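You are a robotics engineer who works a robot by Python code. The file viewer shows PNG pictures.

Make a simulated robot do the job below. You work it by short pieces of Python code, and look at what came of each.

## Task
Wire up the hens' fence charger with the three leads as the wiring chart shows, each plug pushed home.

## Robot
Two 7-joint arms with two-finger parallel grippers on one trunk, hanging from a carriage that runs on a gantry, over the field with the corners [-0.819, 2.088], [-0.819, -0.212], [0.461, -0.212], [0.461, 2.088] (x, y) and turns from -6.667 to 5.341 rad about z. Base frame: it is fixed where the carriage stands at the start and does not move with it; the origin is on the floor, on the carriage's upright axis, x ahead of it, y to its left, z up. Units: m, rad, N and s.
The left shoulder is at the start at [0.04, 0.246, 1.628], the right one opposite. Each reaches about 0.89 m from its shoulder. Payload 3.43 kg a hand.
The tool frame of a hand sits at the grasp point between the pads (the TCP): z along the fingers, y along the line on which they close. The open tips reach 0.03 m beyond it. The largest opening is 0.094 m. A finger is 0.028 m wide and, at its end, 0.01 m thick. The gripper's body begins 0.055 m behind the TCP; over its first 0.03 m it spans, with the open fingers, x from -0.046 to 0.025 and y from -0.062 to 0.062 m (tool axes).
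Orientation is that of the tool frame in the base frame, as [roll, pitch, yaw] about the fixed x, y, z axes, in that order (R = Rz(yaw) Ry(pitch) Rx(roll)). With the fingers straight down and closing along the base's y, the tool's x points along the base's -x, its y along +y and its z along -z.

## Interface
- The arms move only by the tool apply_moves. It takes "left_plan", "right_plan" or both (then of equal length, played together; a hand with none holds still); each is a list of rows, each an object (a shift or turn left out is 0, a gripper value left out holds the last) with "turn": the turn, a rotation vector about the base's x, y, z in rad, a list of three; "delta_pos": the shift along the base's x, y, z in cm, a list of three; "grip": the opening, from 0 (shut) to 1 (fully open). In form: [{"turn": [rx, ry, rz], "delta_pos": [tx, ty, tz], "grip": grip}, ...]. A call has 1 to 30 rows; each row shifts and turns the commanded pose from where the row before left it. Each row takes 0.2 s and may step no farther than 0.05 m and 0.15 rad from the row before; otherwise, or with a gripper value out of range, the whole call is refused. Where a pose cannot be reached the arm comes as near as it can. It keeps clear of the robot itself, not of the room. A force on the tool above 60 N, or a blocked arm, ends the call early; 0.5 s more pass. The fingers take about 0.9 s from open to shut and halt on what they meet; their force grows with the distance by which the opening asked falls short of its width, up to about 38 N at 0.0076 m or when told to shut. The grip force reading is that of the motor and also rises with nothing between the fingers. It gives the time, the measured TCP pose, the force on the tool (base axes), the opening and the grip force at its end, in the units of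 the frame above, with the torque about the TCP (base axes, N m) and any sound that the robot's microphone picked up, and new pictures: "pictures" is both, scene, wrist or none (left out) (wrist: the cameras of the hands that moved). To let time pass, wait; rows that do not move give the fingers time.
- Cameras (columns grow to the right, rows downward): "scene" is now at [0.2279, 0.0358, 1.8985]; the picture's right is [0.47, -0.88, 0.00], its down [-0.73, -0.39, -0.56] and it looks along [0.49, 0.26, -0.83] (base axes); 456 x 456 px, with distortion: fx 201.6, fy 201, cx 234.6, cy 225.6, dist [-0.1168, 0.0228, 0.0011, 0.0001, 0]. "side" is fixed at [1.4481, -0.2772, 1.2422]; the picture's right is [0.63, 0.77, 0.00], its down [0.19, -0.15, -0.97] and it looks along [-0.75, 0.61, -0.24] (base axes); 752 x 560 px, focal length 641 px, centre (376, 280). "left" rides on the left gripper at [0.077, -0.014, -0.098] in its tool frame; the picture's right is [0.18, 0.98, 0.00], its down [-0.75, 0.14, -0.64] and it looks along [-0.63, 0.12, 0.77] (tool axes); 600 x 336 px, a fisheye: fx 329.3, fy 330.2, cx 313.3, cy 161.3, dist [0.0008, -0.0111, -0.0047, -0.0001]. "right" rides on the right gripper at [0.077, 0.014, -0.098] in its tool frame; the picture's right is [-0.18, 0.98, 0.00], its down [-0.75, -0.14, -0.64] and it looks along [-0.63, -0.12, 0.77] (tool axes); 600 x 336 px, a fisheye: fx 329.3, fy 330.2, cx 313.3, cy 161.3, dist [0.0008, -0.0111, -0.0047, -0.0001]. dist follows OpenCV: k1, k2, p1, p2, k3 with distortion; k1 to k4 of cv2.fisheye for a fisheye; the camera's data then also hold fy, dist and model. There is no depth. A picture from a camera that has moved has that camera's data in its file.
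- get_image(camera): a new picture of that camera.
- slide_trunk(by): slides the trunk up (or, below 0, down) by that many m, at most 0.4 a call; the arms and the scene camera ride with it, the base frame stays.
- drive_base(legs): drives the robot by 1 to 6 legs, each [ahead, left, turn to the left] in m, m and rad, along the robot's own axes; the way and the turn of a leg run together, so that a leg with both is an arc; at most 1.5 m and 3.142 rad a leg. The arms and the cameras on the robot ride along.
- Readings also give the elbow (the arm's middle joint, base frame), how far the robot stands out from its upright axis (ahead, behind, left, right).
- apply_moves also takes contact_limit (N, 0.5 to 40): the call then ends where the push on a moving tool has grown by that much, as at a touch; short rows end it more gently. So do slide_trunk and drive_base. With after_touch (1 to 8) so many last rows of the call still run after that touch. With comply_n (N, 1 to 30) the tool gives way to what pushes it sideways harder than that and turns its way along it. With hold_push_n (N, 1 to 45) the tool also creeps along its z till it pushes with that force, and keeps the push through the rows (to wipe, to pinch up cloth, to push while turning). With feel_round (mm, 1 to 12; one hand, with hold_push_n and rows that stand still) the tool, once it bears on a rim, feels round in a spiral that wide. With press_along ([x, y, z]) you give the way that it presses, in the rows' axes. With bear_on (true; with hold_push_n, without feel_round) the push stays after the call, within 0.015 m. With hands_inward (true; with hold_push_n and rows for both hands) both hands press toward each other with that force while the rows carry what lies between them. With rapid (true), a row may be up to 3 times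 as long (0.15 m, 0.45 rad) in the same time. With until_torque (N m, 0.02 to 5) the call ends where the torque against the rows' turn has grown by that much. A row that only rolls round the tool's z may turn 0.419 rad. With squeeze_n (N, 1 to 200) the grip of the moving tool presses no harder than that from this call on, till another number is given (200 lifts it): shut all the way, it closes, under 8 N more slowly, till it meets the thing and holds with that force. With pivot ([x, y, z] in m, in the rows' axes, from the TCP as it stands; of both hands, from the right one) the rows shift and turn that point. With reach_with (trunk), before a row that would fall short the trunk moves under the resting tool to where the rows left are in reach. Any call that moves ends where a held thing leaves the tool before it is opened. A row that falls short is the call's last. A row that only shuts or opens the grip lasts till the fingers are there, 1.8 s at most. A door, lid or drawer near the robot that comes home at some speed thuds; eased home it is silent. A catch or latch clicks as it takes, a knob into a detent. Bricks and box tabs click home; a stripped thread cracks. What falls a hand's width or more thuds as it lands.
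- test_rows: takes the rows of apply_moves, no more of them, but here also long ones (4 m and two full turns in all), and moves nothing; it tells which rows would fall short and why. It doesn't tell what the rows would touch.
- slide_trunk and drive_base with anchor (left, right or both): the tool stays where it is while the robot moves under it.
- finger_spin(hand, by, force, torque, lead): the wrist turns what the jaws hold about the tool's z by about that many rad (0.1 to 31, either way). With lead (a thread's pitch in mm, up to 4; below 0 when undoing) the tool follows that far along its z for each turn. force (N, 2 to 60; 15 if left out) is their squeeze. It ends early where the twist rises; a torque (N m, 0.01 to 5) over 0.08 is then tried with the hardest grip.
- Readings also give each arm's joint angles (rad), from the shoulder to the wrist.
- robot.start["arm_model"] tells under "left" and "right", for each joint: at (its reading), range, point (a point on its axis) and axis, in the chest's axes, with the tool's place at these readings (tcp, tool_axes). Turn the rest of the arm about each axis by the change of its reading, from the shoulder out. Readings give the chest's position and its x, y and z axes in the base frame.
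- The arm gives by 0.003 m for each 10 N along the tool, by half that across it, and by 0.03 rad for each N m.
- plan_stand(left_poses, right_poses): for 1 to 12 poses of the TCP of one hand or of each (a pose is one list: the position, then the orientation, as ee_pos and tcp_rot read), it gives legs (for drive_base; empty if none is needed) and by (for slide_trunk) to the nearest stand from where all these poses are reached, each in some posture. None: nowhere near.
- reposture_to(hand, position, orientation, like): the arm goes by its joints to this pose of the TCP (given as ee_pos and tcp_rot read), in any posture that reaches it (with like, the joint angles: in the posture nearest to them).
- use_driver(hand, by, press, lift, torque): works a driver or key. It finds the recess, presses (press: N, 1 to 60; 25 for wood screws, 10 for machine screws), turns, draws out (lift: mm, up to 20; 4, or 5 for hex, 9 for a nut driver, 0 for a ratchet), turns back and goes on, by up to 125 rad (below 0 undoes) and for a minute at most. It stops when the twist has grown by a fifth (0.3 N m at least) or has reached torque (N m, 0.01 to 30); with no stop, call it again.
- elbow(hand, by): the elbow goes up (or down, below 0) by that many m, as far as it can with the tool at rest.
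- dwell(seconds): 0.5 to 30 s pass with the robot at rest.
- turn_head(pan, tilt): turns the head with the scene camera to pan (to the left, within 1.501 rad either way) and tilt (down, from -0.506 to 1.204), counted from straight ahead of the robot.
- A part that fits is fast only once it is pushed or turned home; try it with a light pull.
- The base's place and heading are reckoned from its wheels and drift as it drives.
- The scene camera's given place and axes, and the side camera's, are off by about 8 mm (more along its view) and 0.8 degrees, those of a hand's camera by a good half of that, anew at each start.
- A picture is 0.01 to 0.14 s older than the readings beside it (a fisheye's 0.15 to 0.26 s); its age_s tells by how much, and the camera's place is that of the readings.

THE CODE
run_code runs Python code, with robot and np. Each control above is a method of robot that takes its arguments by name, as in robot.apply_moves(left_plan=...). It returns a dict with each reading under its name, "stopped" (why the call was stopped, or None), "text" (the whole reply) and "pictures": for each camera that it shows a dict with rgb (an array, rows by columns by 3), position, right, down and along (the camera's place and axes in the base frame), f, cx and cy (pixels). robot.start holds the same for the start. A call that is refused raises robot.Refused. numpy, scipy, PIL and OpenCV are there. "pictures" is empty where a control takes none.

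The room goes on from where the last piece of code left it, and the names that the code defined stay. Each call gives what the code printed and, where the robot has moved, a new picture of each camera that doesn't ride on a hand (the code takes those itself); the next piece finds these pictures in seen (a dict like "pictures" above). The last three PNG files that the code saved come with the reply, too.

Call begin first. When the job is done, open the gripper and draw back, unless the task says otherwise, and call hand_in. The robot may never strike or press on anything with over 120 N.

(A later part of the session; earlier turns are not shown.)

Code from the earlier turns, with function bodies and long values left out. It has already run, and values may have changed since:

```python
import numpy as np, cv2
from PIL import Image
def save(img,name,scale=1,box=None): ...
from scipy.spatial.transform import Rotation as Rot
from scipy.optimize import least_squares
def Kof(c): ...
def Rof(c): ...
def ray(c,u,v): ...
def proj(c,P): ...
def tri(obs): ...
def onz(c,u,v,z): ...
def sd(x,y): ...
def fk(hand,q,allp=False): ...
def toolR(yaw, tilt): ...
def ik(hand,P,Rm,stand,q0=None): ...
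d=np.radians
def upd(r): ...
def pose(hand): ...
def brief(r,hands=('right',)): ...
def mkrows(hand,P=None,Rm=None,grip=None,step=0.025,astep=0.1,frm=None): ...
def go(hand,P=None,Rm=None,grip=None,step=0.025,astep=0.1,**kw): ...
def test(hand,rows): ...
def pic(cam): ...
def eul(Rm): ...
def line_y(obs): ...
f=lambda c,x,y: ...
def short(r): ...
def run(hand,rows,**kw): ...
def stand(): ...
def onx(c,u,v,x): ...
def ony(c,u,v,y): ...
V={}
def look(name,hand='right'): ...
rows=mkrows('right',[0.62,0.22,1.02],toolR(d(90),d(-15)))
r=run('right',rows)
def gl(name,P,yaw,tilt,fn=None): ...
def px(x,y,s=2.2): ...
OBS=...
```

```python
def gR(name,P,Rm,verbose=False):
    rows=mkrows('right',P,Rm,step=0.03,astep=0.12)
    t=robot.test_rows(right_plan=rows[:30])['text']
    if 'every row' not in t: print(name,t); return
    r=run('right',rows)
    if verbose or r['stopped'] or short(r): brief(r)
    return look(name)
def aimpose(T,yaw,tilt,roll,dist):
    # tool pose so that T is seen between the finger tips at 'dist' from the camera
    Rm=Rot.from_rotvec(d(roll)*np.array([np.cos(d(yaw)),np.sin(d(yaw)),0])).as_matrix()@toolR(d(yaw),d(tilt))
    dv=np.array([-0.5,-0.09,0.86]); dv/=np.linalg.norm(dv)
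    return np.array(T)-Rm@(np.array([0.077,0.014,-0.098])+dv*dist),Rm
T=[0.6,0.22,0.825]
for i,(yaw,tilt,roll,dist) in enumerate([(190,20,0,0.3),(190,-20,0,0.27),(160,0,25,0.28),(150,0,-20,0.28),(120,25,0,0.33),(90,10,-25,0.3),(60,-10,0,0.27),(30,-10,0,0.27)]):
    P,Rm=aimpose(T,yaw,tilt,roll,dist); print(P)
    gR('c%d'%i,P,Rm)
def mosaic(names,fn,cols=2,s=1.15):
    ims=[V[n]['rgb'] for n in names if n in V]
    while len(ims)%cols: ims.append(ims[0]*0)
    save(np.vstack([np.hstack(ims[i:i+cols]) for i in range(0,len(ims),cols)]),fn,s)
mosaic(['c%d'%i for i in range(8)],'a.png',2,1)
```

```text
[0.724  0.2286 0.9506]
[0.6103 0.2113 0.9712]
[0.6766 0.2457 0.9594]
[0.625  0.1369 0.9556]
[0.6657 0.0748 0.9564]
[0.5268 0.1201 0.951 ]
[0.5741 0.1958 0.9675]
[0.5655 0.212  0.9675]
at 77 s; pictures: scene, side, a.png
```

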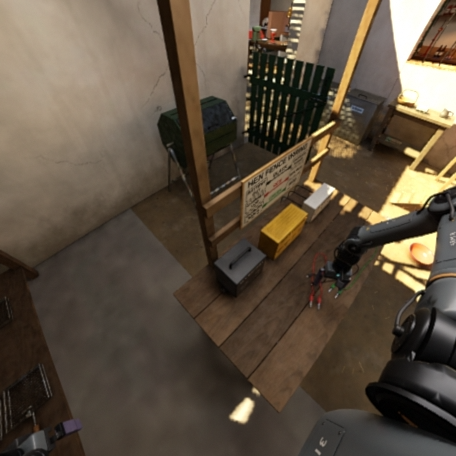

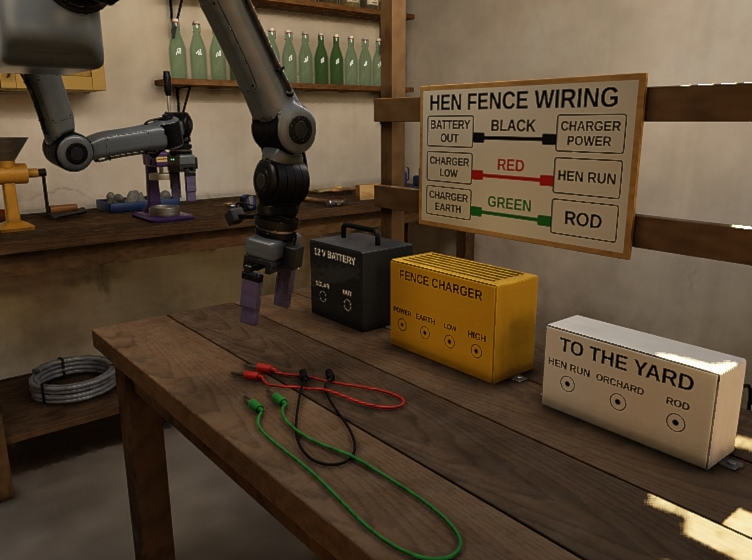

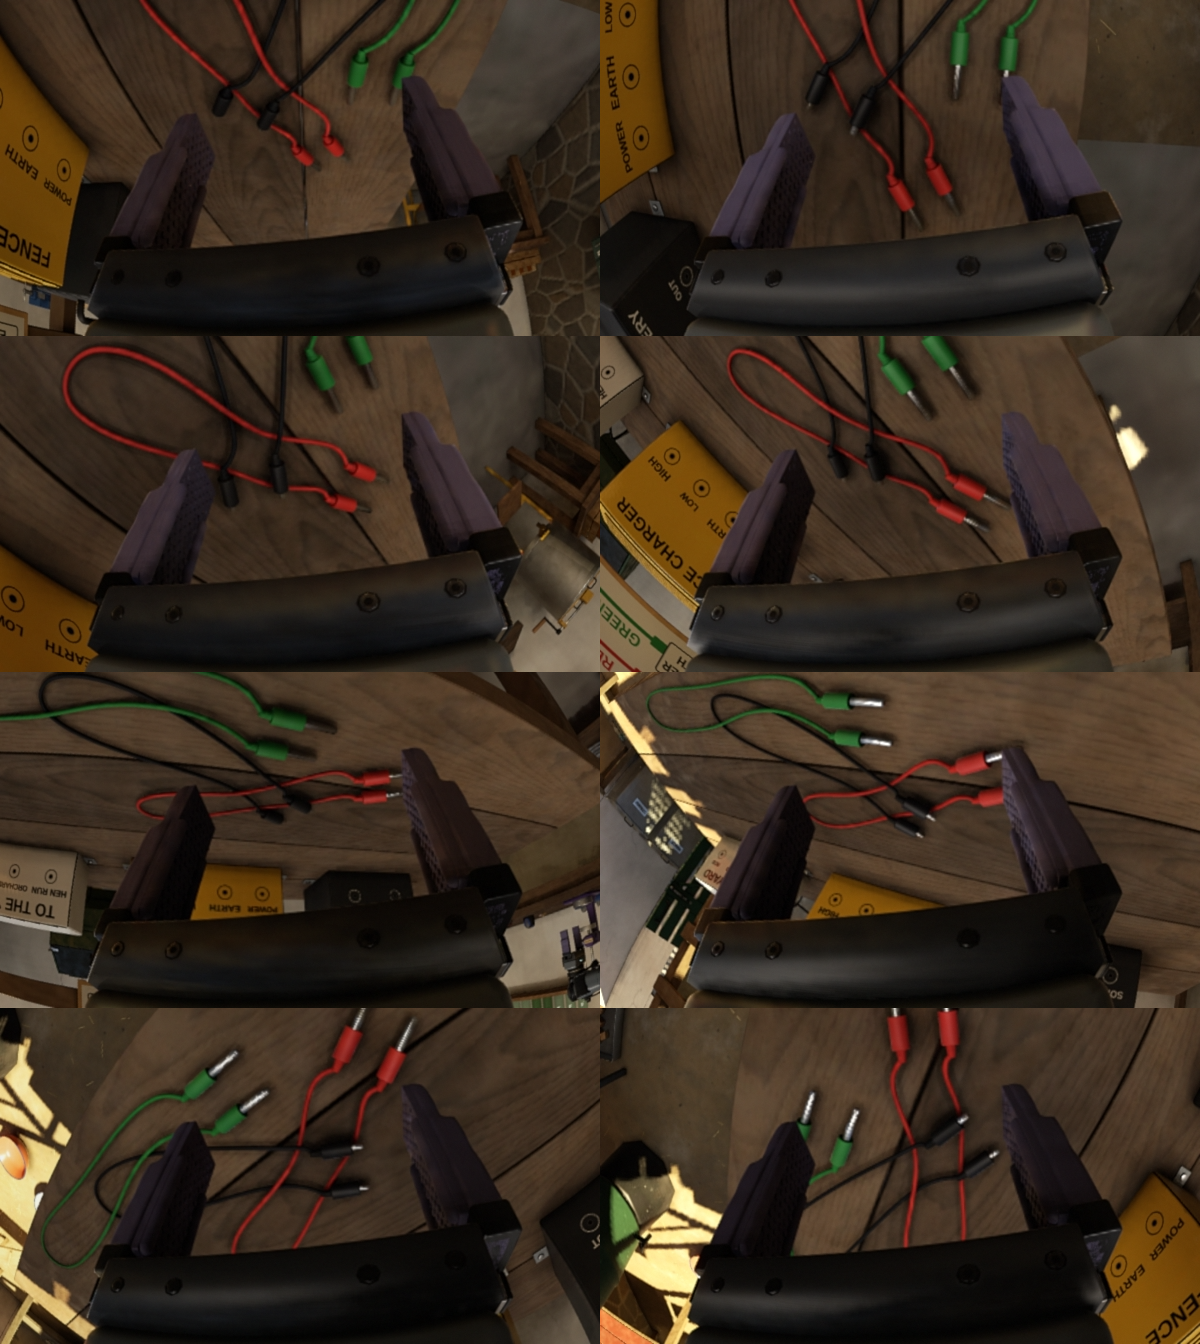

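```python
from scipy import ndimage as ndi
def colmask(img,col):
    a=img.astype(float); r,g,b=a[...,0],a[...,1],a[...,2]
    return (r-g)/(r+g+10) if col=='r' else (g-r)/(r+g+10)
def body_c(img,col,u,v,rad=22):
    s=4; u0,v0=int(u)-rad,int(v)-rad
    pad=np.pad(img,((rad+2,rad+2),(rad+2,rad+2),(0,0)),mode='edge')
    sub=pad[v0+rad+2:v0+3*rad+3,u0+rad+2:u0+3*rad+3]
    big=cv2.resize(sub,None,fx=s,fy=s,interpolation=cv2.INTER_CUBIC)
    mk=colmask(big,col)>(0.36 if col=='r' else 0.1)
    mk=ndi.binary_fill_holes(mk)
    dt=ndi.distance_transform_edt(mk); c=rad*s+s//2
    w=dt[c-5*s:c+5*s,c-5*s:c+5*s].max()
    core=dt>0.75*w; lab,n=ndi.label(core)
    yy,xx=np.nonzero(core); i=np.argmin((yy-c)**2+(xx-c)**2); core=lab==lab[yy[i],xx[i]]
    op=ndi.distance_transform_edt(~core)<=0.75*w
    yy,xx=np.nonzero(op); return (u0+(xx.mean()+.5)/s-.5,v0+(yy.mean()+.5)/s-.5)
def dot_c(img,u,v,rad=4):
    g=img.astype(float).sum(2)
    for it in range(3):
        u0,v0=int(round(u)),int(round(v)); sub=g[v0-rad:v0+rad+1,u0-rad:u0+rad+1]
        w=np.clip(np.percentile(sub,70)*0.8+0.2*sub.min()-sub,0,None); yy,xx=np.mgrid[-rad:rad+1,-rad:rad+1]; w*=(xx**2+yy**2<=rad**2)
        u,v=u0+(w*xx).sum()/w.sum(),v0+(w*yy).sum()/w.sum()
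    return u,v
def mo(x,y): return ('c%d'%(2*(y//336)+x//600),x%600,y%336)
raw={'r1c':[(334,147),(938,180),(362,472),(967,487),(375,779),(972,763),(347,1045)],
'r2c':[(302,155),(901,195),(342,502),(951,511),(373,797),(392,1067)],
'g1c':[(1009,53),(288,719),(836,702),(200,1084)],
'g2c':[(358,74),(959,48),(319,372),(898,376),(270,749),(846,739),(229,1118),(841,1152)],
'pow':[(63,169),(641,138),(262,892),(1154,1223)],
'earth':[(31,138),(631,76),(70,630),(224,892),(1129,1252)],
'low':[(627,15),(13,598),(702,488),(866,909)],
'high':[(672,456),(835,906)],'hen':[(55,872)],'orch':[(14,870)],
'b1c':[(268,116),(865,112),(279,475),(876,465),(299,803),(917,807),(338,1149),(946,1132)],
'b2c':[(222,103),(818,89),(229,492),(838,464),(272,817),(908,827),(347,1190),(980,1165)]}
O=[]
for k,l in raw.items():
    for p in l:
        n,u,v=mo(*p); O.append([k,n,u,v])
for k in ['r1c','r2c','b1c','b2c']:
    for n,p in OBS[k].items(): O.append([k,n,*px(*p)])
O+=[['g2c','s1',*px(608,77)],['low','s3',*px(159,508)],['high','s3',*px(53,442)],['orch','s2',*px(139,664)]]
for o in O:
    k,n,u,v=o
    if k[0] in 'rg' and k[-1]=='c': o[2:]=body_c(V[n]['rgb'],k[0],u,v)
    elif k in('pow','earth','low','high','hen','orch'): o[2:]=dot_c(V[n]['rgb'],u,v,3)
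    if np.hypot(o[2]-u,o[3]-v)>2: print('moved',k,n,u,v,o[2:])
O=[o for o in O if o[0]!='hen']
def corr(c,x,pv=None):
    c2=dict(c); Rc=Rof(c); p=np.array(c['position'])+Rc@x[:3]; Rn=Rc@Rot.from_rotvec(x[3:6]).as_matrix()
    if pv is not None: p=p+pv[:3]; Rn=Rot.from_rotvec(pv[3:]).as_matrix()@Rn
    c2.update(position=p,right=Rn[:,0],down=Rn[:,1],along=Rn[:,2]); return c2
keys=sorted({o[0] for o in O}); views=sorted({o[1] for o in O})
P0=np.array([tri([(V[o[1]],o[2],o[3]) for o in O if o[0]==k])[0] for k in keys])
def res(x,sp,sr):
    P=x[6:6+3*len(keys)].reshape(-1,3); pv=x[6+3*len(keys):].reshape(-1,6)
    cs={n:corr(V[n],x[:6],pv[i]) for i,n in enumerate(views)}
    e=[(proj(cs[n],P[keys.index(k)])-[u,v])/(1.0 if k[0]=='b' else 0.5) for k,n,u,v in O]
    return np.r_[np.concatenate(e),(pv[:,:3]/sp).ravel(),(pv[:,3:]/sr).ravel(),x[:3]/0.006,x[3:6]/0.01]
for sp,sr in [(1e-5,1e-5),(0.001,0.003)]:
    s=least_squares(res,np.r_[np.zeros(6),P0.ravel(),np.zeros(6*len(views))],args=(sp,sr),loss='soft_l1',x_scale=0.001)
    print('mount',s.x[:6],'rms',np.sqrt(np.mean(s.fun[:2*len(O)]**2)))
    for i,k in enumerate(keys): print(k,s.x[6+3*i:9+3*i])
print(s.x[6+3*len(keys):].reshape(-1,6)*1000)
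```

```text
moved r1c c0 334 147 [np.float64(332.7757243500695), np.float64(144.8780263941258)]
moved r1c c1 338 180 [np.float64(338.1675971002222), np.float64(177.58205894803683)]
moved r1c c5 372 91 [np.float64(369.8664282190429), np.float64(91.61155648741983)]
moved r2c c1 301 195 [np.float64(300.0791813521307), np.float64(193.04473726369753)]
moved r2c c3 351 175 [np.float64(349.13228155339806), np.float64(173.29833333333335)]
moved r2c c6 392 59 [np.float64(388.9726667594397), np.float64(59.202349475832634)]
moved g1c c6 200 76 [np.float64(197.92092035283434), np.float64(77.33131729147749)]
moved g2c c0 358 74 [np.float64(357.40648997134673), np.float64(69.68207736389685)]
moved g2c c6 229 110 [np.float64(228.352834640436), np.float64(112.13679715539014)]
moved earth c7 529 244 [np.float64(531.9139784946236), np.float64(243.5394265232975)]
moved r1c s1 399.27272727272725 30.18181818181818 [np.float64(397.34526022304834), np.float64(31.474891039610306)]
moved r1c s3 436.5454545454545 73.36363636363636 [np.float64(434.0969478169067), np.float64(71.99644634642938)]
moved r1c s4 335.18181818181813 120.63636363636363 [np.float64(333.73432421451787), np.float64(118.4200636511376)]
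moved r2c s2 437.9090909090909 17.454545454545453 [np.float64(434.84520441686436), np.float64(18.86920514692462)]
moved r2c s4 291.5454545454545 143.8181818181818 [np.float64(289.0934360224586), np.float64(141.51154329196217)]
mount [ 0.0054 -0.0014 -0.0109 -0.0152  0.0067 -0.0006] rms 3.838641482398271
b1c [0.5957 0.257  0.8325]
b2c [0.6159 0.2967 0.8311]
earth [0.6471 0.4941 0.8679]
g1c [0.6477 0.137  0.8301]
g2c [0.6504 0.1775 0.8304]
high [0.7664 0.4814 0.8863]
low [0.7127 0.486  0.8746]
orch [1.0363 0.4859 0.875 ]
pow [0.5883 0.4845 0.8745]
r1c [0.5364 0.1922 0.8302]
r2c [0.5195 0.2263 0.8304]
mount [ 0.0067 -0.0021 -0.0043 -0.0089  0.0009  0.0088] rms 2.0205776494090104
b1c [0.596  0.2561 0.8308]
b2c [0.6163 0.2952 0.8286]
earth [0.6475 0.4905 0.865 ]
g1c [0.6456 0.1383 0.829 ]
g2c [0.6483 0.1776 0.8289]
high [0.7737 0.4779 0.8741]
low [0.7132 0.4796 0.873 ]
orch [1.0288 0.4758 0.8688]
pow [0.5925 0.4803 0.8714]
r1c [0.5373 0.1932 0.8293]
r2c [0.5209 0.2267 0.8288]
[[  0.0969   0.3668   1.463    1.1958   2.0036  -3.0628]
 [ -0.772    0.0043   1.0363  -1.2397   2.106   -0.3462]
 [  0.6337   0.0012   1.2548   3.6128  -1.2903   2.675 ]
 [  0.4697  -0.6325  -0.3581  -4.9636  -0.2374   0.7844]
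 [  0.0918   0.1702   0.6689   0.8193   0.4163   1.1776]
 [  0.0861   1.266   -0.2055   1.5957   0.8028   0.4539]
 [  0.4982   0.2882  -0.385    1.0048  -1.0521   2.0333]
 [ -0.5834  -0.8036  -0.5094  -2.739    1.1475  -0.6575]
 [ -0.4398   0.2245  -0.2563   0.7535   1.3318  -1.3089]
 [  0.1796  -0.4591  -2.0385  -1.9264   0.0697   0.5422]
 [ -0.8719  -0.8159  -0.8025  -2.3169   1.1082 -44.3956]
 [  0.3353   0.4523   0.2478   1.1896  -0.6872   0.1624]]
at 77 s; pictures: none, as the robot has not moved
```

```python
PT={k:s.x[6+3*i:9+3*i] for i,k in enumerate(keys)}
def look(name,hand='right'):
    upd(robot.dwell(seconds=0.6))
    c=pic(hand); c['tcp']=pose(hand); c['stand']=stand(); V[name]=c; return c
cal=[(30,-10,0,0.27),(60,-10,0,0.24),(90,10,-25,0.3),(90,-15,10,0.22),(120,25,0,0.33),(150,0,-20,0.28),(160,0,25,0.28),(190,-20,0,0.22),(190,20,0,0.3),(215,0,0,0.25),(180,0,-20,0.24),(140,-10,0,0.22)]
for i,(yaw,tilt,roll,dist) in enumerate(cal):
    P,Rm=aimpose(T,yaw,tilt,roll,dist); assert P[2]>0.9
    gR('d%d'%i,P,Rm)
mosaic(['d%d'%i for i in range(6)],'a.png',2,1);mosaic(['d%d'%i for i in range(6,12)],'b.png',2,1)
```

```text
at 106 s; pictures: scene, side, a.png, b.png
```

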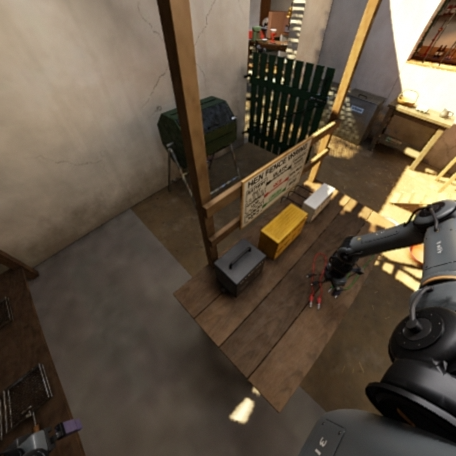

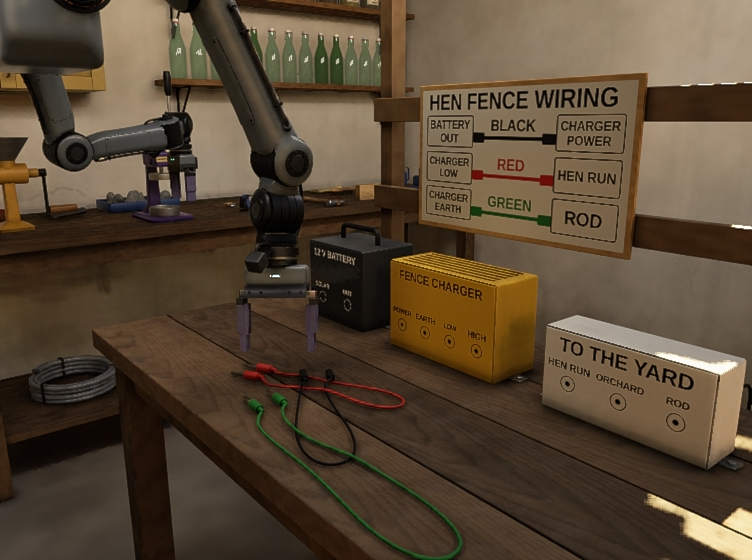

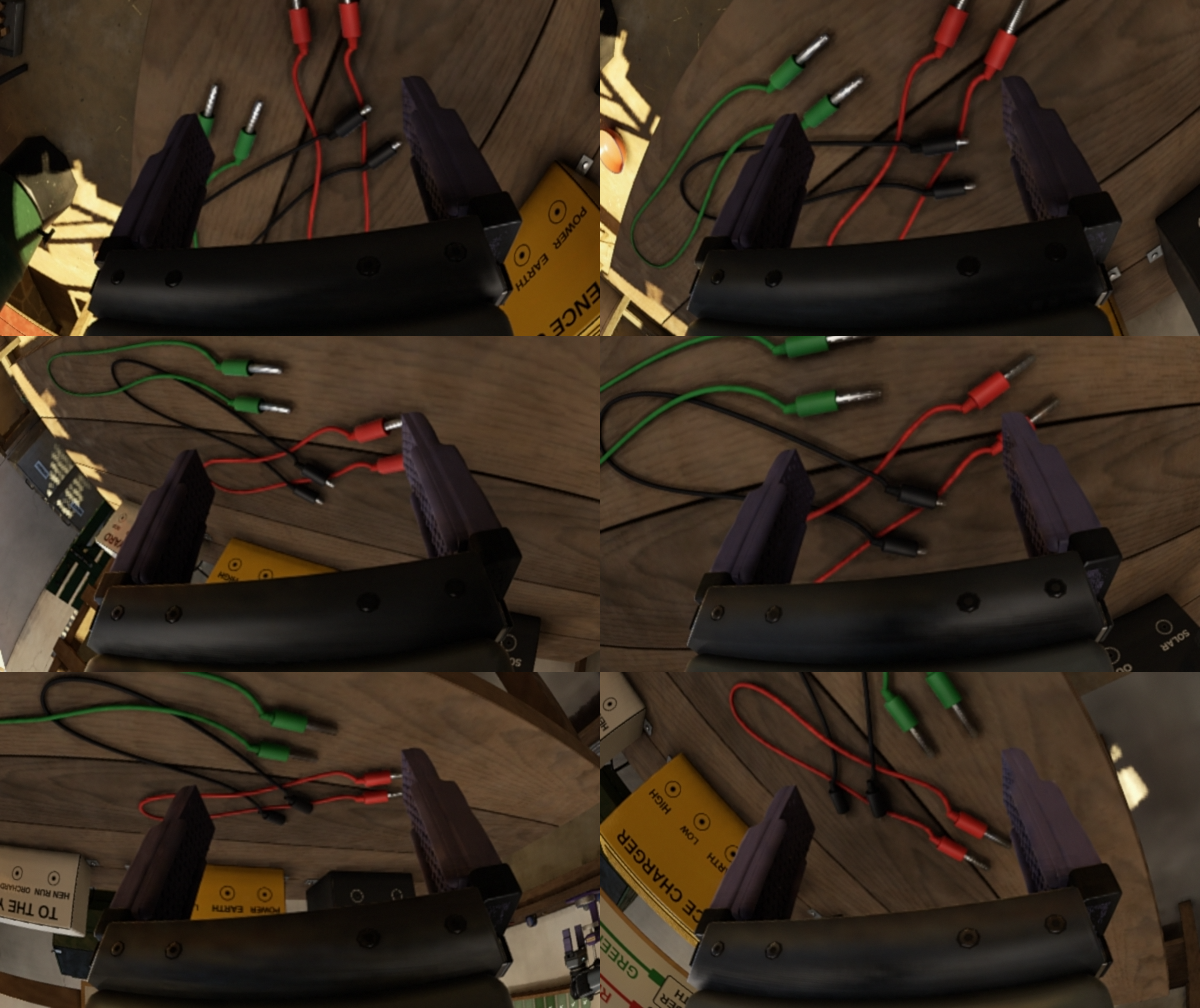

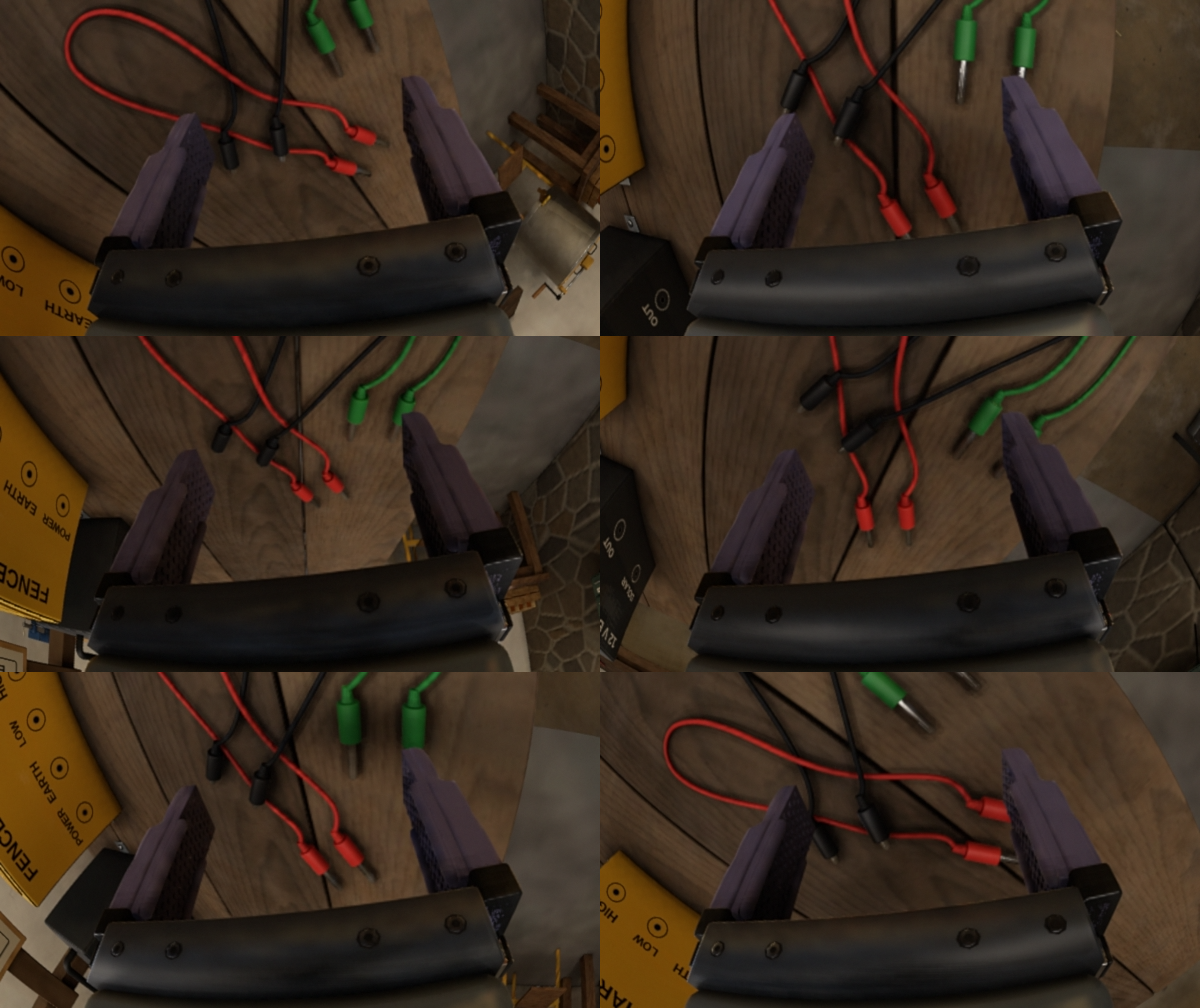

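```python
def moA(x,y,off=0): return ('d%d'%(off+2*(y//336)+x//600),x%600,y%336)
rawA={'r1c':[(300,26),(951,26),(370,431),(989,389),(376,779),(970,825)],
'r2c':[(350,24),(1000,51),(375,797),(951,849)],
'g1c':[(786,73),(235,368),(290,720)],
'g2c':[(245,144),(821,112),(246,404),(817,404),(273,750),(902,712)],
'pow':[(557,211),(265,894)],'earth':[(522,255),(227,894)],'low':[(702,821),(265,575)],'high':[(673,789)]}
rawB={'r1c':[(364,136),(940,200),(334,484),(906,517),(349,850)],
'r2c':[(344,166),(894,218),(303,492),(865,517),(315,860),(982,853)],
'g1c':[(1025,48)],'g2c':[(322,38),(965,41),(358,408),(987,414),(349,722)],
'pow':[(62,505),(85,812)],'earth':[(70,291),(29,473),(59,768)],'low':[(13,258),(36,719),(657,927)],'high':[(615,892)]}
O=[]
for rw,off in((rawA,0),(rawB,6)):
  for k,l in rw.items():
    for p in l:
        n,u,v=moA(*p,off); 
        uv=body_c(V[n]['rgb'],k[0],u,v) if k[0] in 'rg' else dot_c(V[n]['rgb'],u,v,3)
        O.append([k,n,*uv])
O=[o for o in O if not(o[0]=='low' and o[1]=='d2')]
keys=sorted({o[0] for o in O}); views=sorted({o[1] for o in O})
P0=np.array([tri([(V[o[1]],o[2],o[3]) for o in O if o[0]==k])[0] for k in keys])
for sp,sr in [(1e-5,1e-5),(0.0005,0.002)]:
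    s=least_squares(res,np.r_[np.zeros(6),P0.ravel(),np.zeros(6*len(views))],args=(sp,sr),loss='soft_l1',x_scale=0.001)
    print('mount',s.x[:6],'rms',np.sqrt(np.mean(s.fun[:2*len(O)]**2)))
    for i,k in enumerate(keys): print(k,s.x[6+3*i:9+3*i])
    if sp<1e-4:
        for o,e in zip(O,s.fun[:2*len(O)].reshape(-1,2)*0.5): print(o[0],o[1],e.round(1),end=' | ')
print(s.x[6+3*len(keys):].reshape(-1,6)*1000)
for n in views:
    c=V[n];p,Rm=c['tcp']; print(n,Rm.T@(c['position']-p),Rot.from_matrix(Rm.T@Rof(c)).as_rotvec())
```

```text
mount [ 0.0048 -0.0055 -0.0031 -0.0155  0.0086 -0.0099] rms 1.6120414474822122
earth [0.6473 0.4827 0.8704]
g1c [0.6472 0.1394 0.828 ]
g2c [0.6496 0.179  0.8278]
high [0.7705 0.4825 0.8709]
low [0.7091 0.4821 0.8707]
pow [0.5855 0.4826 0.8697]
r1c [0.5381 0.1924 0.827 ]
r2c [0.521  0.2257 0.8266]
r1c d0 [ 0.2 -1.2] | r1c d1 [-0.7  0.3] | r1c d2 [ 0.3 -0.6] | r1c d3 [0.1 1.1] | r1c d4 [-0.5  0.6] | r1c d5 [0.2 0. ] | r2c d0 [ 0.5 -1.5] | r2c d1 [-0.2  0.2] | r2c d4 [0.1 0.9] | r2c d5 [0.2 0.1] | g1c d1 [-0.6 -1.1] | g1c d2 [ 0.9 -0.2] | g1c d4 [-0.8  2.1] | g2c d0 [ 0.5 -2.1] | g2c d1 [-0.1 -0.2] | g2c d2 [ 0.9 -0.2] | g2c d3 [0.6 0.5] | g2c d4 [-1.2  1.8] | g2c d5 [-0.1  0.4] | pow d0 [-0.1 -0.1] | pow d4 [ 0.2 -0.2] | earth d0 [-0.1 -0.5] | earth d4 [ 0.3 -0.1] | low d5 [ 0.1 -0. ] | high d5 [ 0.1 -0. ] | r1c d6 [-1.2 -0.9] | r1c d7 [-2.1 -0.3] | r1c d8 [0.3 0.9] | r1c d9 [0.4 0.9] | r1c d10 [0.8 0.2] | r2c d6 [-1.  -1.1] | r2c d7 [-2.1 -0.2] | r2c d8 [0.2 0.3] | r2c d9 [0.5 0.8] | r2c d10 [0.7 0.2] | r2c d11 [-0.8 -0.4] | g1c d7 [-0.1 -0.1] | g2c d6 [-0.3 -1.1] | g2c d7 [-1.1 -0.9] | g2c d8 [0.6 1.9] | g2c d9 [1.7 2.3] | g2c d10 [ 1.4 -0.7] | pow d8 [-0.2  0.4] | pow d10 [ 0.  -0.2] | earth d6 [-0.5 -0.6] | earth d8 [-0.1  1.6] | earth d10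 [-0.2  0.1] | low d6 [-0.  0.] | low d10 [-0.3  0.1] | low d11 [ 0.2 -0.2] | high d11 [-0.1  0. ] | mount [ 0.0051 -0.0038 -0.0029 -0.0095  0.0064 -0.0005] rms 0.4560965788926967
earth [0.6494 0.4824 0.8689]
g1c [0.6466 0.1393 0.8271]
g2c [0.6489 0.1786 0.8272]
high [0.7726 0.4806 0.8696]
low [0.7114 0.4815 0.8692]
pow [0.5873 0.4827 0.8688]
r1c [0.5374 0.1929 0.827 ]
r2c [0.5208 0.2263 0.8266]
[[-0.247  -0.069  -0.6045 -0.8957  4.3215 -0.3258]
 [-0.0343 -0.2131 -0.3649 -0.7566  0.6059 -0.3606]
 [ 0.2694 -0.7245  0.1876  0.2384  0.0973  0.9515]
 [ 0.177   0.0713 -0.2723 -0.4468 -0.8605  0.1595]
 [-0.2102  0.0888 -0.3847 -0.5184  1.1897  1.444 ]
 [-0.2553  0.1385 -0.1693  0.3968  0.8336 -0.3386]
 [ 0.1811  0.4631  0.3884  1.6854 -0.3545  0.6658]
 [-0.176  -0.0691  0.0611  0.0252  0.2955  0.8762]
 [ 0.3749  0.0625 -0.2028 -0.1432 -1.8388 -1.2045]
 [ 0.2953  0.7465  0.4367  1.9904 -0.3695 -0.7893]
 [-0.0561 -0.0841  0.6963  0.399   1.927  -0.0444]
 [-0.2587 -0.3403  0.3638 -1.9094  1.5679 -0.3424]]
d0 [ 0.0766  0.0134 -0.0982] [-0.506  -0.609   1.6762]
d1 [ 0.0764  0.0152 -0.0973] [-0.5059 -0.6098  1.6737]
d10 [ 0.0759  0.0134 -0.0966] [-0.5066 -0.6073  1.6764]
d11 [ 0.0767  0.0151 -0.0975] [-0.508  -0.6099  1.6774]
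d2 [ 0.0762  0.016  -0.0986] [-0.5037 -0.6119  1.676 ]
d3 [ 0.0762  0.0145 -0.0975] [-0.5039 -0.609   1.6762]
d4 [ 0.0773  0.0155 -0.0975] [-0.5059 -0.6051  1.6764]
d5 [ 0.0772  0.014  -0.0985] [-0.5057 -0.6068  1.6754]
d6 [ 0.0759  0.0142 -0.0978] [-0.508  -0.6076  1.6731]
d7 [ 0.0757  0.0154 -0.0969] [-0.5058 -0.611   1.6751]
d8 [ 0.0765  0.0145 -0.0966] [-0.5064 -0.6079  1.6762]
d9 [ 0.078   0.0142 -0.0973] [-0.5037 -0.6063  1.6739]
at 106 s; pictures: none, as the robot has not moved
```

```python
MX=s.x[:6].copy()
PT={k:s.x[6+3*i:9+3*i] for i,k in enumerate(keys)}
allv=[c for c in V.values()]
cp=np.mean([c['tcp'][1].T@(c['position']-c['tcp'][0]) for c in allv],0)
cR=Rot.from_matrix([c['tcp'][1].T@Rof(c) for c in allv]).mean().as_matrix()
print(cp,cR.T)
TC0=dict(V['d0']); TC0.update(position=cp,right=cR[:,0],down=cR[:,1],along=cR[:,2])
def TC(): return corr(TC0,MX)
def overlay(c,cam,polys,fn,s=3,box=None,gain=1.6,cols=None):
    img=np.clip(255*(c['rgb']/255.)**(1/gain),0,255).astype(np.uint8)
    big=cv2.resize(img,None,fx=s,fy=s,interpolation=cv2.INTER_CUBIC)
    for j,pl in enumerate(polys):
        col=[(0,255,255),(255,255,0),(255,0,255),(0,255,0)][j%4] if cols is None else cols[j]
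        uv=np.atleast_2d(proj(cam,pl)); uv=(uv+.5)*s-.5
        if len(uv)==1: cv2.drawMarker(big,tuple(int(round(x)) for x in uv[0]),col,cv2.MARKER_CROSS,11,1)
        else: cv2.polylines(big,[np.round(uv*16).astype(np.int32)],False,col,1,cv2.LINE_AA,4)
    if box: big=big[int(box[1]*s):int(box[3]*s),int(box[0]*s):int(box[2]*s)]
    if fn: Image.fromarray(big).save(fn)
    return big
def fing(w):
    out=[]
    for sg in(-1,1):
        out.append([[0.014,sg*w/2,-0.02],[0.014,sg*w/2,0.0],[0.014,sg*w/2,0.03],[-0.014,sg*w/2,0.03],[-0.014,sg*w/2,0],[-0.014,sg*w/2,-0.02]])
    return out
overlay(V['d5'],TC(),fing(0.094),'a.png',4,(100,50,520,270))
r=go('right',grip=0.15); r=run('right',[{'grip':0.15}]); brief(r)
c=look('f1'); overlay(c,TC(),fing(r['right_gripper_width']),'b.png',5,(200,50,420,270))
r=run('right',[{'grip':0.0}]); brief(r)
c=look('f0'); overlay(c,TC(),fing(r['right_gripper_width']),'c.png',5,(200,50,420,270))
```

```text
[ 0.0764  0.0146 -0.0973] [[-0.1841  0.9829 -0.0002]
 [-0.7537 -0.1413 -0.6418]
 [-0.6309 -0.118   0.7669]]
right pos [0.607, 0.2058, 0.9209] rot [-3.137, -0.18, -0.699] F [-0.1, 0.7, -0.2] T [0.0, -0.01, 0.01] w 0.0134 gf 0.1 q [0.267, 1.489, -1.401, 1.56, -0.557, -0.204, 0.749] elb [0.5767, 0.1181, 1.4424]
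stopped: None clock 107.1
  >> right joints allow a turn about the tool's z of: [2.269, -3.665]
  >> stops so far: 4
right pos [0.607, 0.2058, 0.9209] rot [-3.137, -0.18, -0.699] F [0.3, 0.7, 0.3] T [0.01, -0.02, 0.03] w 0.0001 gf 29.4 q [0.267, 1.489, -1.401, 1.56, -0.557, -0.204, 0.749] elb [0.5767, 0.1181, 1.4424]
stopped: None clock 108.5
  >> right joints allow a turn about the tool's z of: [2.269, -3.665]
  >> stops so far: 4
at 109 s; pictures: scene, side, a.png, b.png, c.png
```

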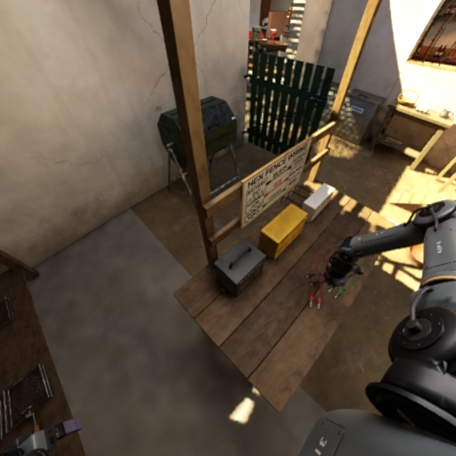

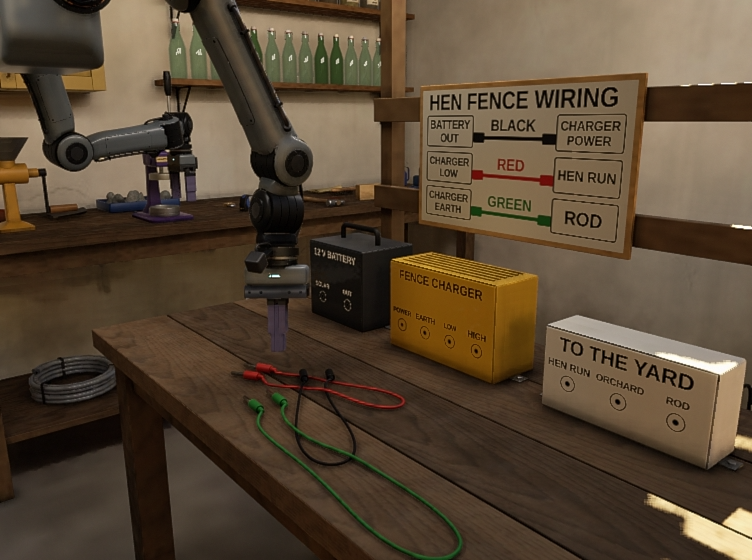

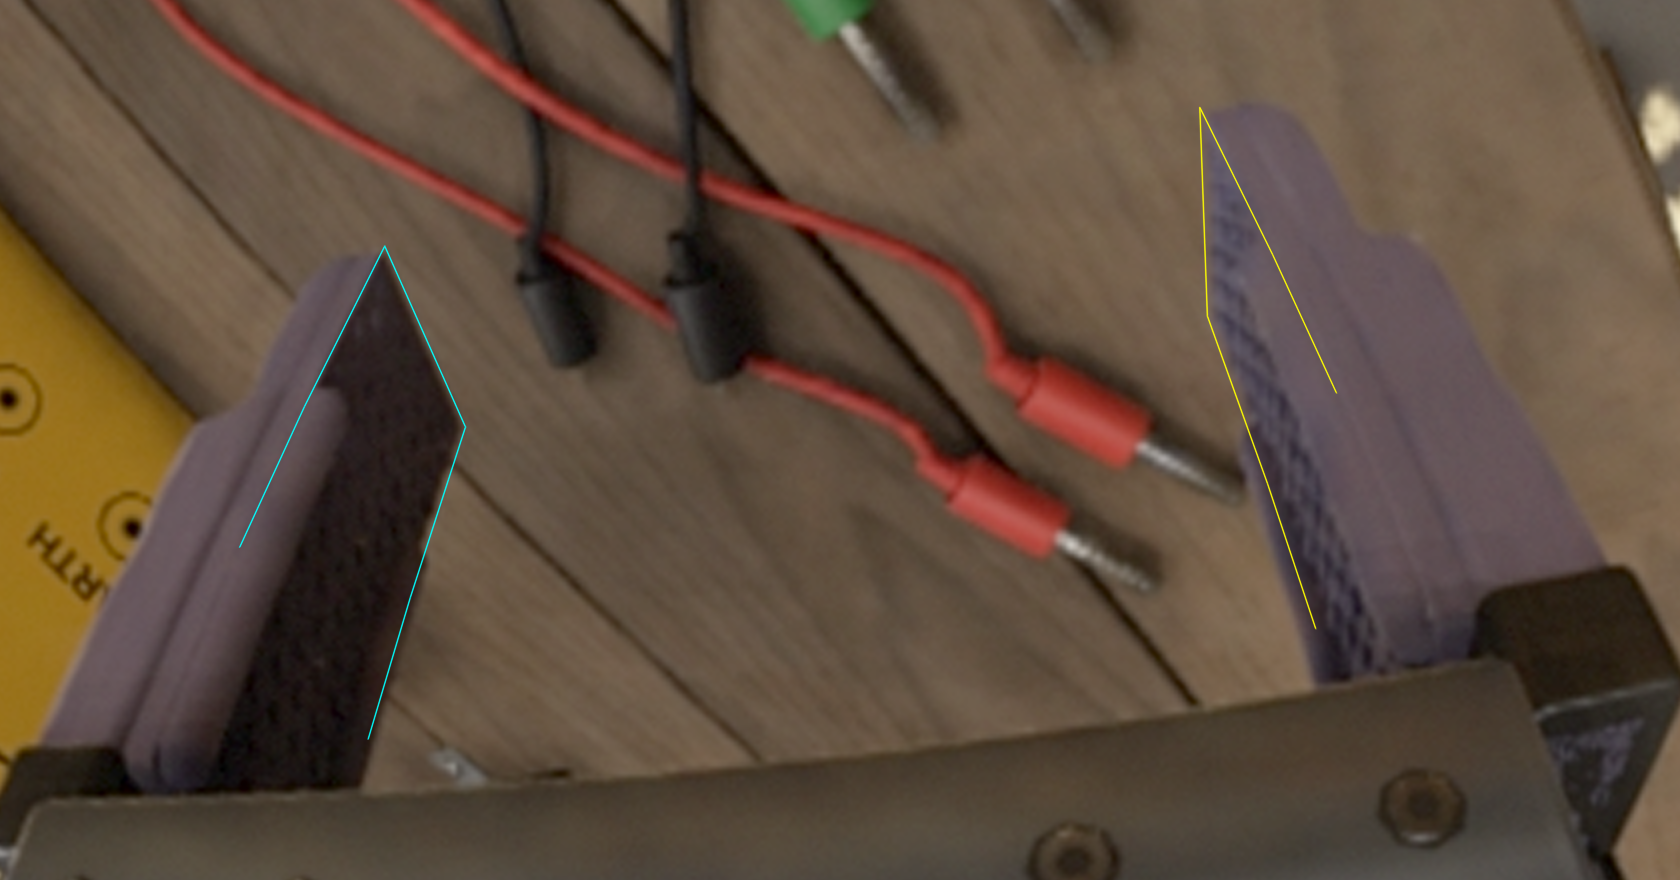

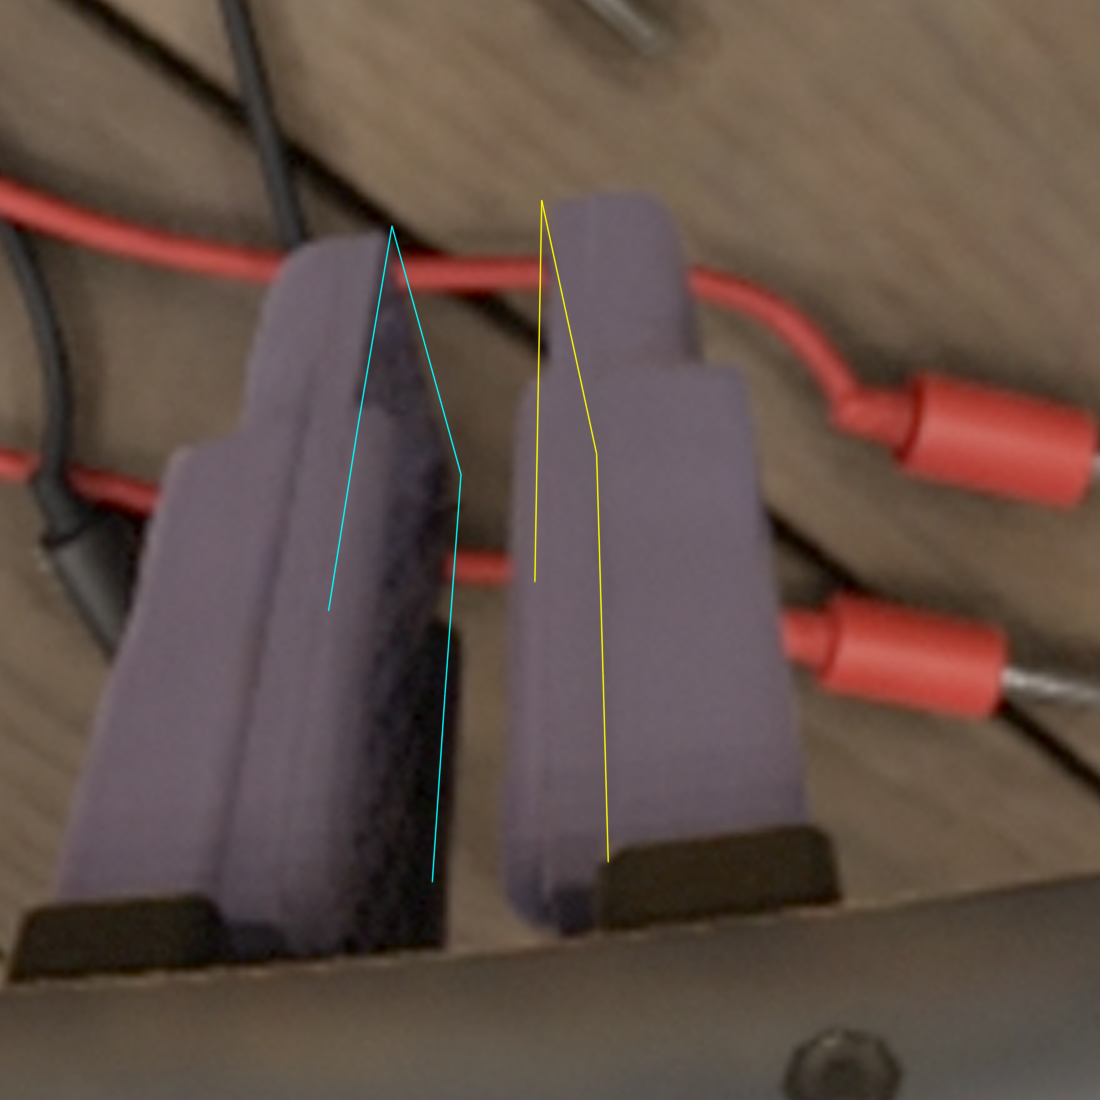

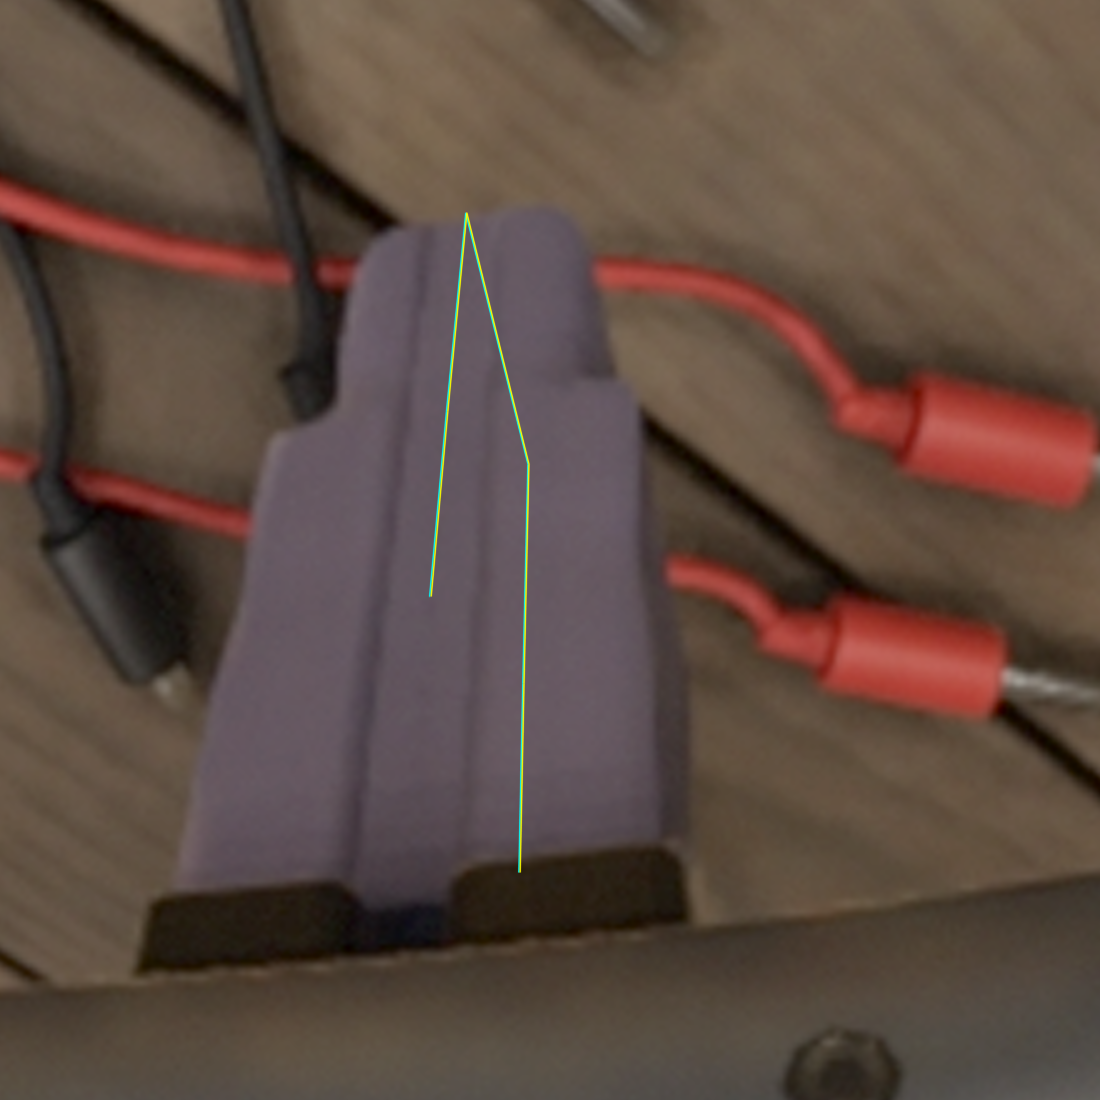

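```python
r=run('right',[{'grip':1.0}])
def CC(c): return corr(c,MX)
def ortho(c,z,x0,x1,y0,y1,res=0.0002,gain=1.6,grid=0.01,cam=None):
    xs=np.arange(x0,x1,res);ys=np.arange(y1,y0,-res);X,Y=np.meshgrid(xs,ys)
    uv=proj(CC(c) if cam is None else cam,np.c_[X.ravel(),Y.ravel(),np.full(X.size,z)]).astype(np.float32).reshape(*X.shape,2)
    img=np.clip(255*(c['rgb']/255.)**(1/gain),0,255).astype(np.uint8)
    o=cv2.remap(img,uv[...,0],uv[...,1],cv2.INTER_CUBIC)
    for x in np.arange(np.ceil(x0/grid-1e-6)*grid,x1,grid):
        for y in np.arange(np.ceil(y0/grid-1e-6)*grid,y1+1e-6,grid):
            cv2.circle(o,(int(round((x-x0)/res)),int(round((y1-y)/res))),1,(0,255,255),-1)
    for x in np.arange(np.ceil(x0/grid/2-1e-6)*grid*2,x1,grid*2): cv2.putText(o,'%.2f'%x,(int((x-x0)/res),14),0,0.45,(255,255,0),1)
    for y in np.arange(np.ceil(y0/grid/2-1e-6)*grid*2,y1,grid*2): cv2.putText(o,'%.2f'%y,(2,int((y1-y)/res)),0,0.45,(255,255,0),1)
    return o
save(ortho(V['d1'],0.827,0.48,0.72,0.11,0.33),'a.png')
save(ortho(V['d7'],0.827,0.48,0.72,0.11,0.33),'b.png')
save(ortho(V['d3'],0.827,0.48,0.72,0.11,0.33),'c.png')
```

```text
at 111 s; pictures: scene, side, a.png, b.png, c.png
```

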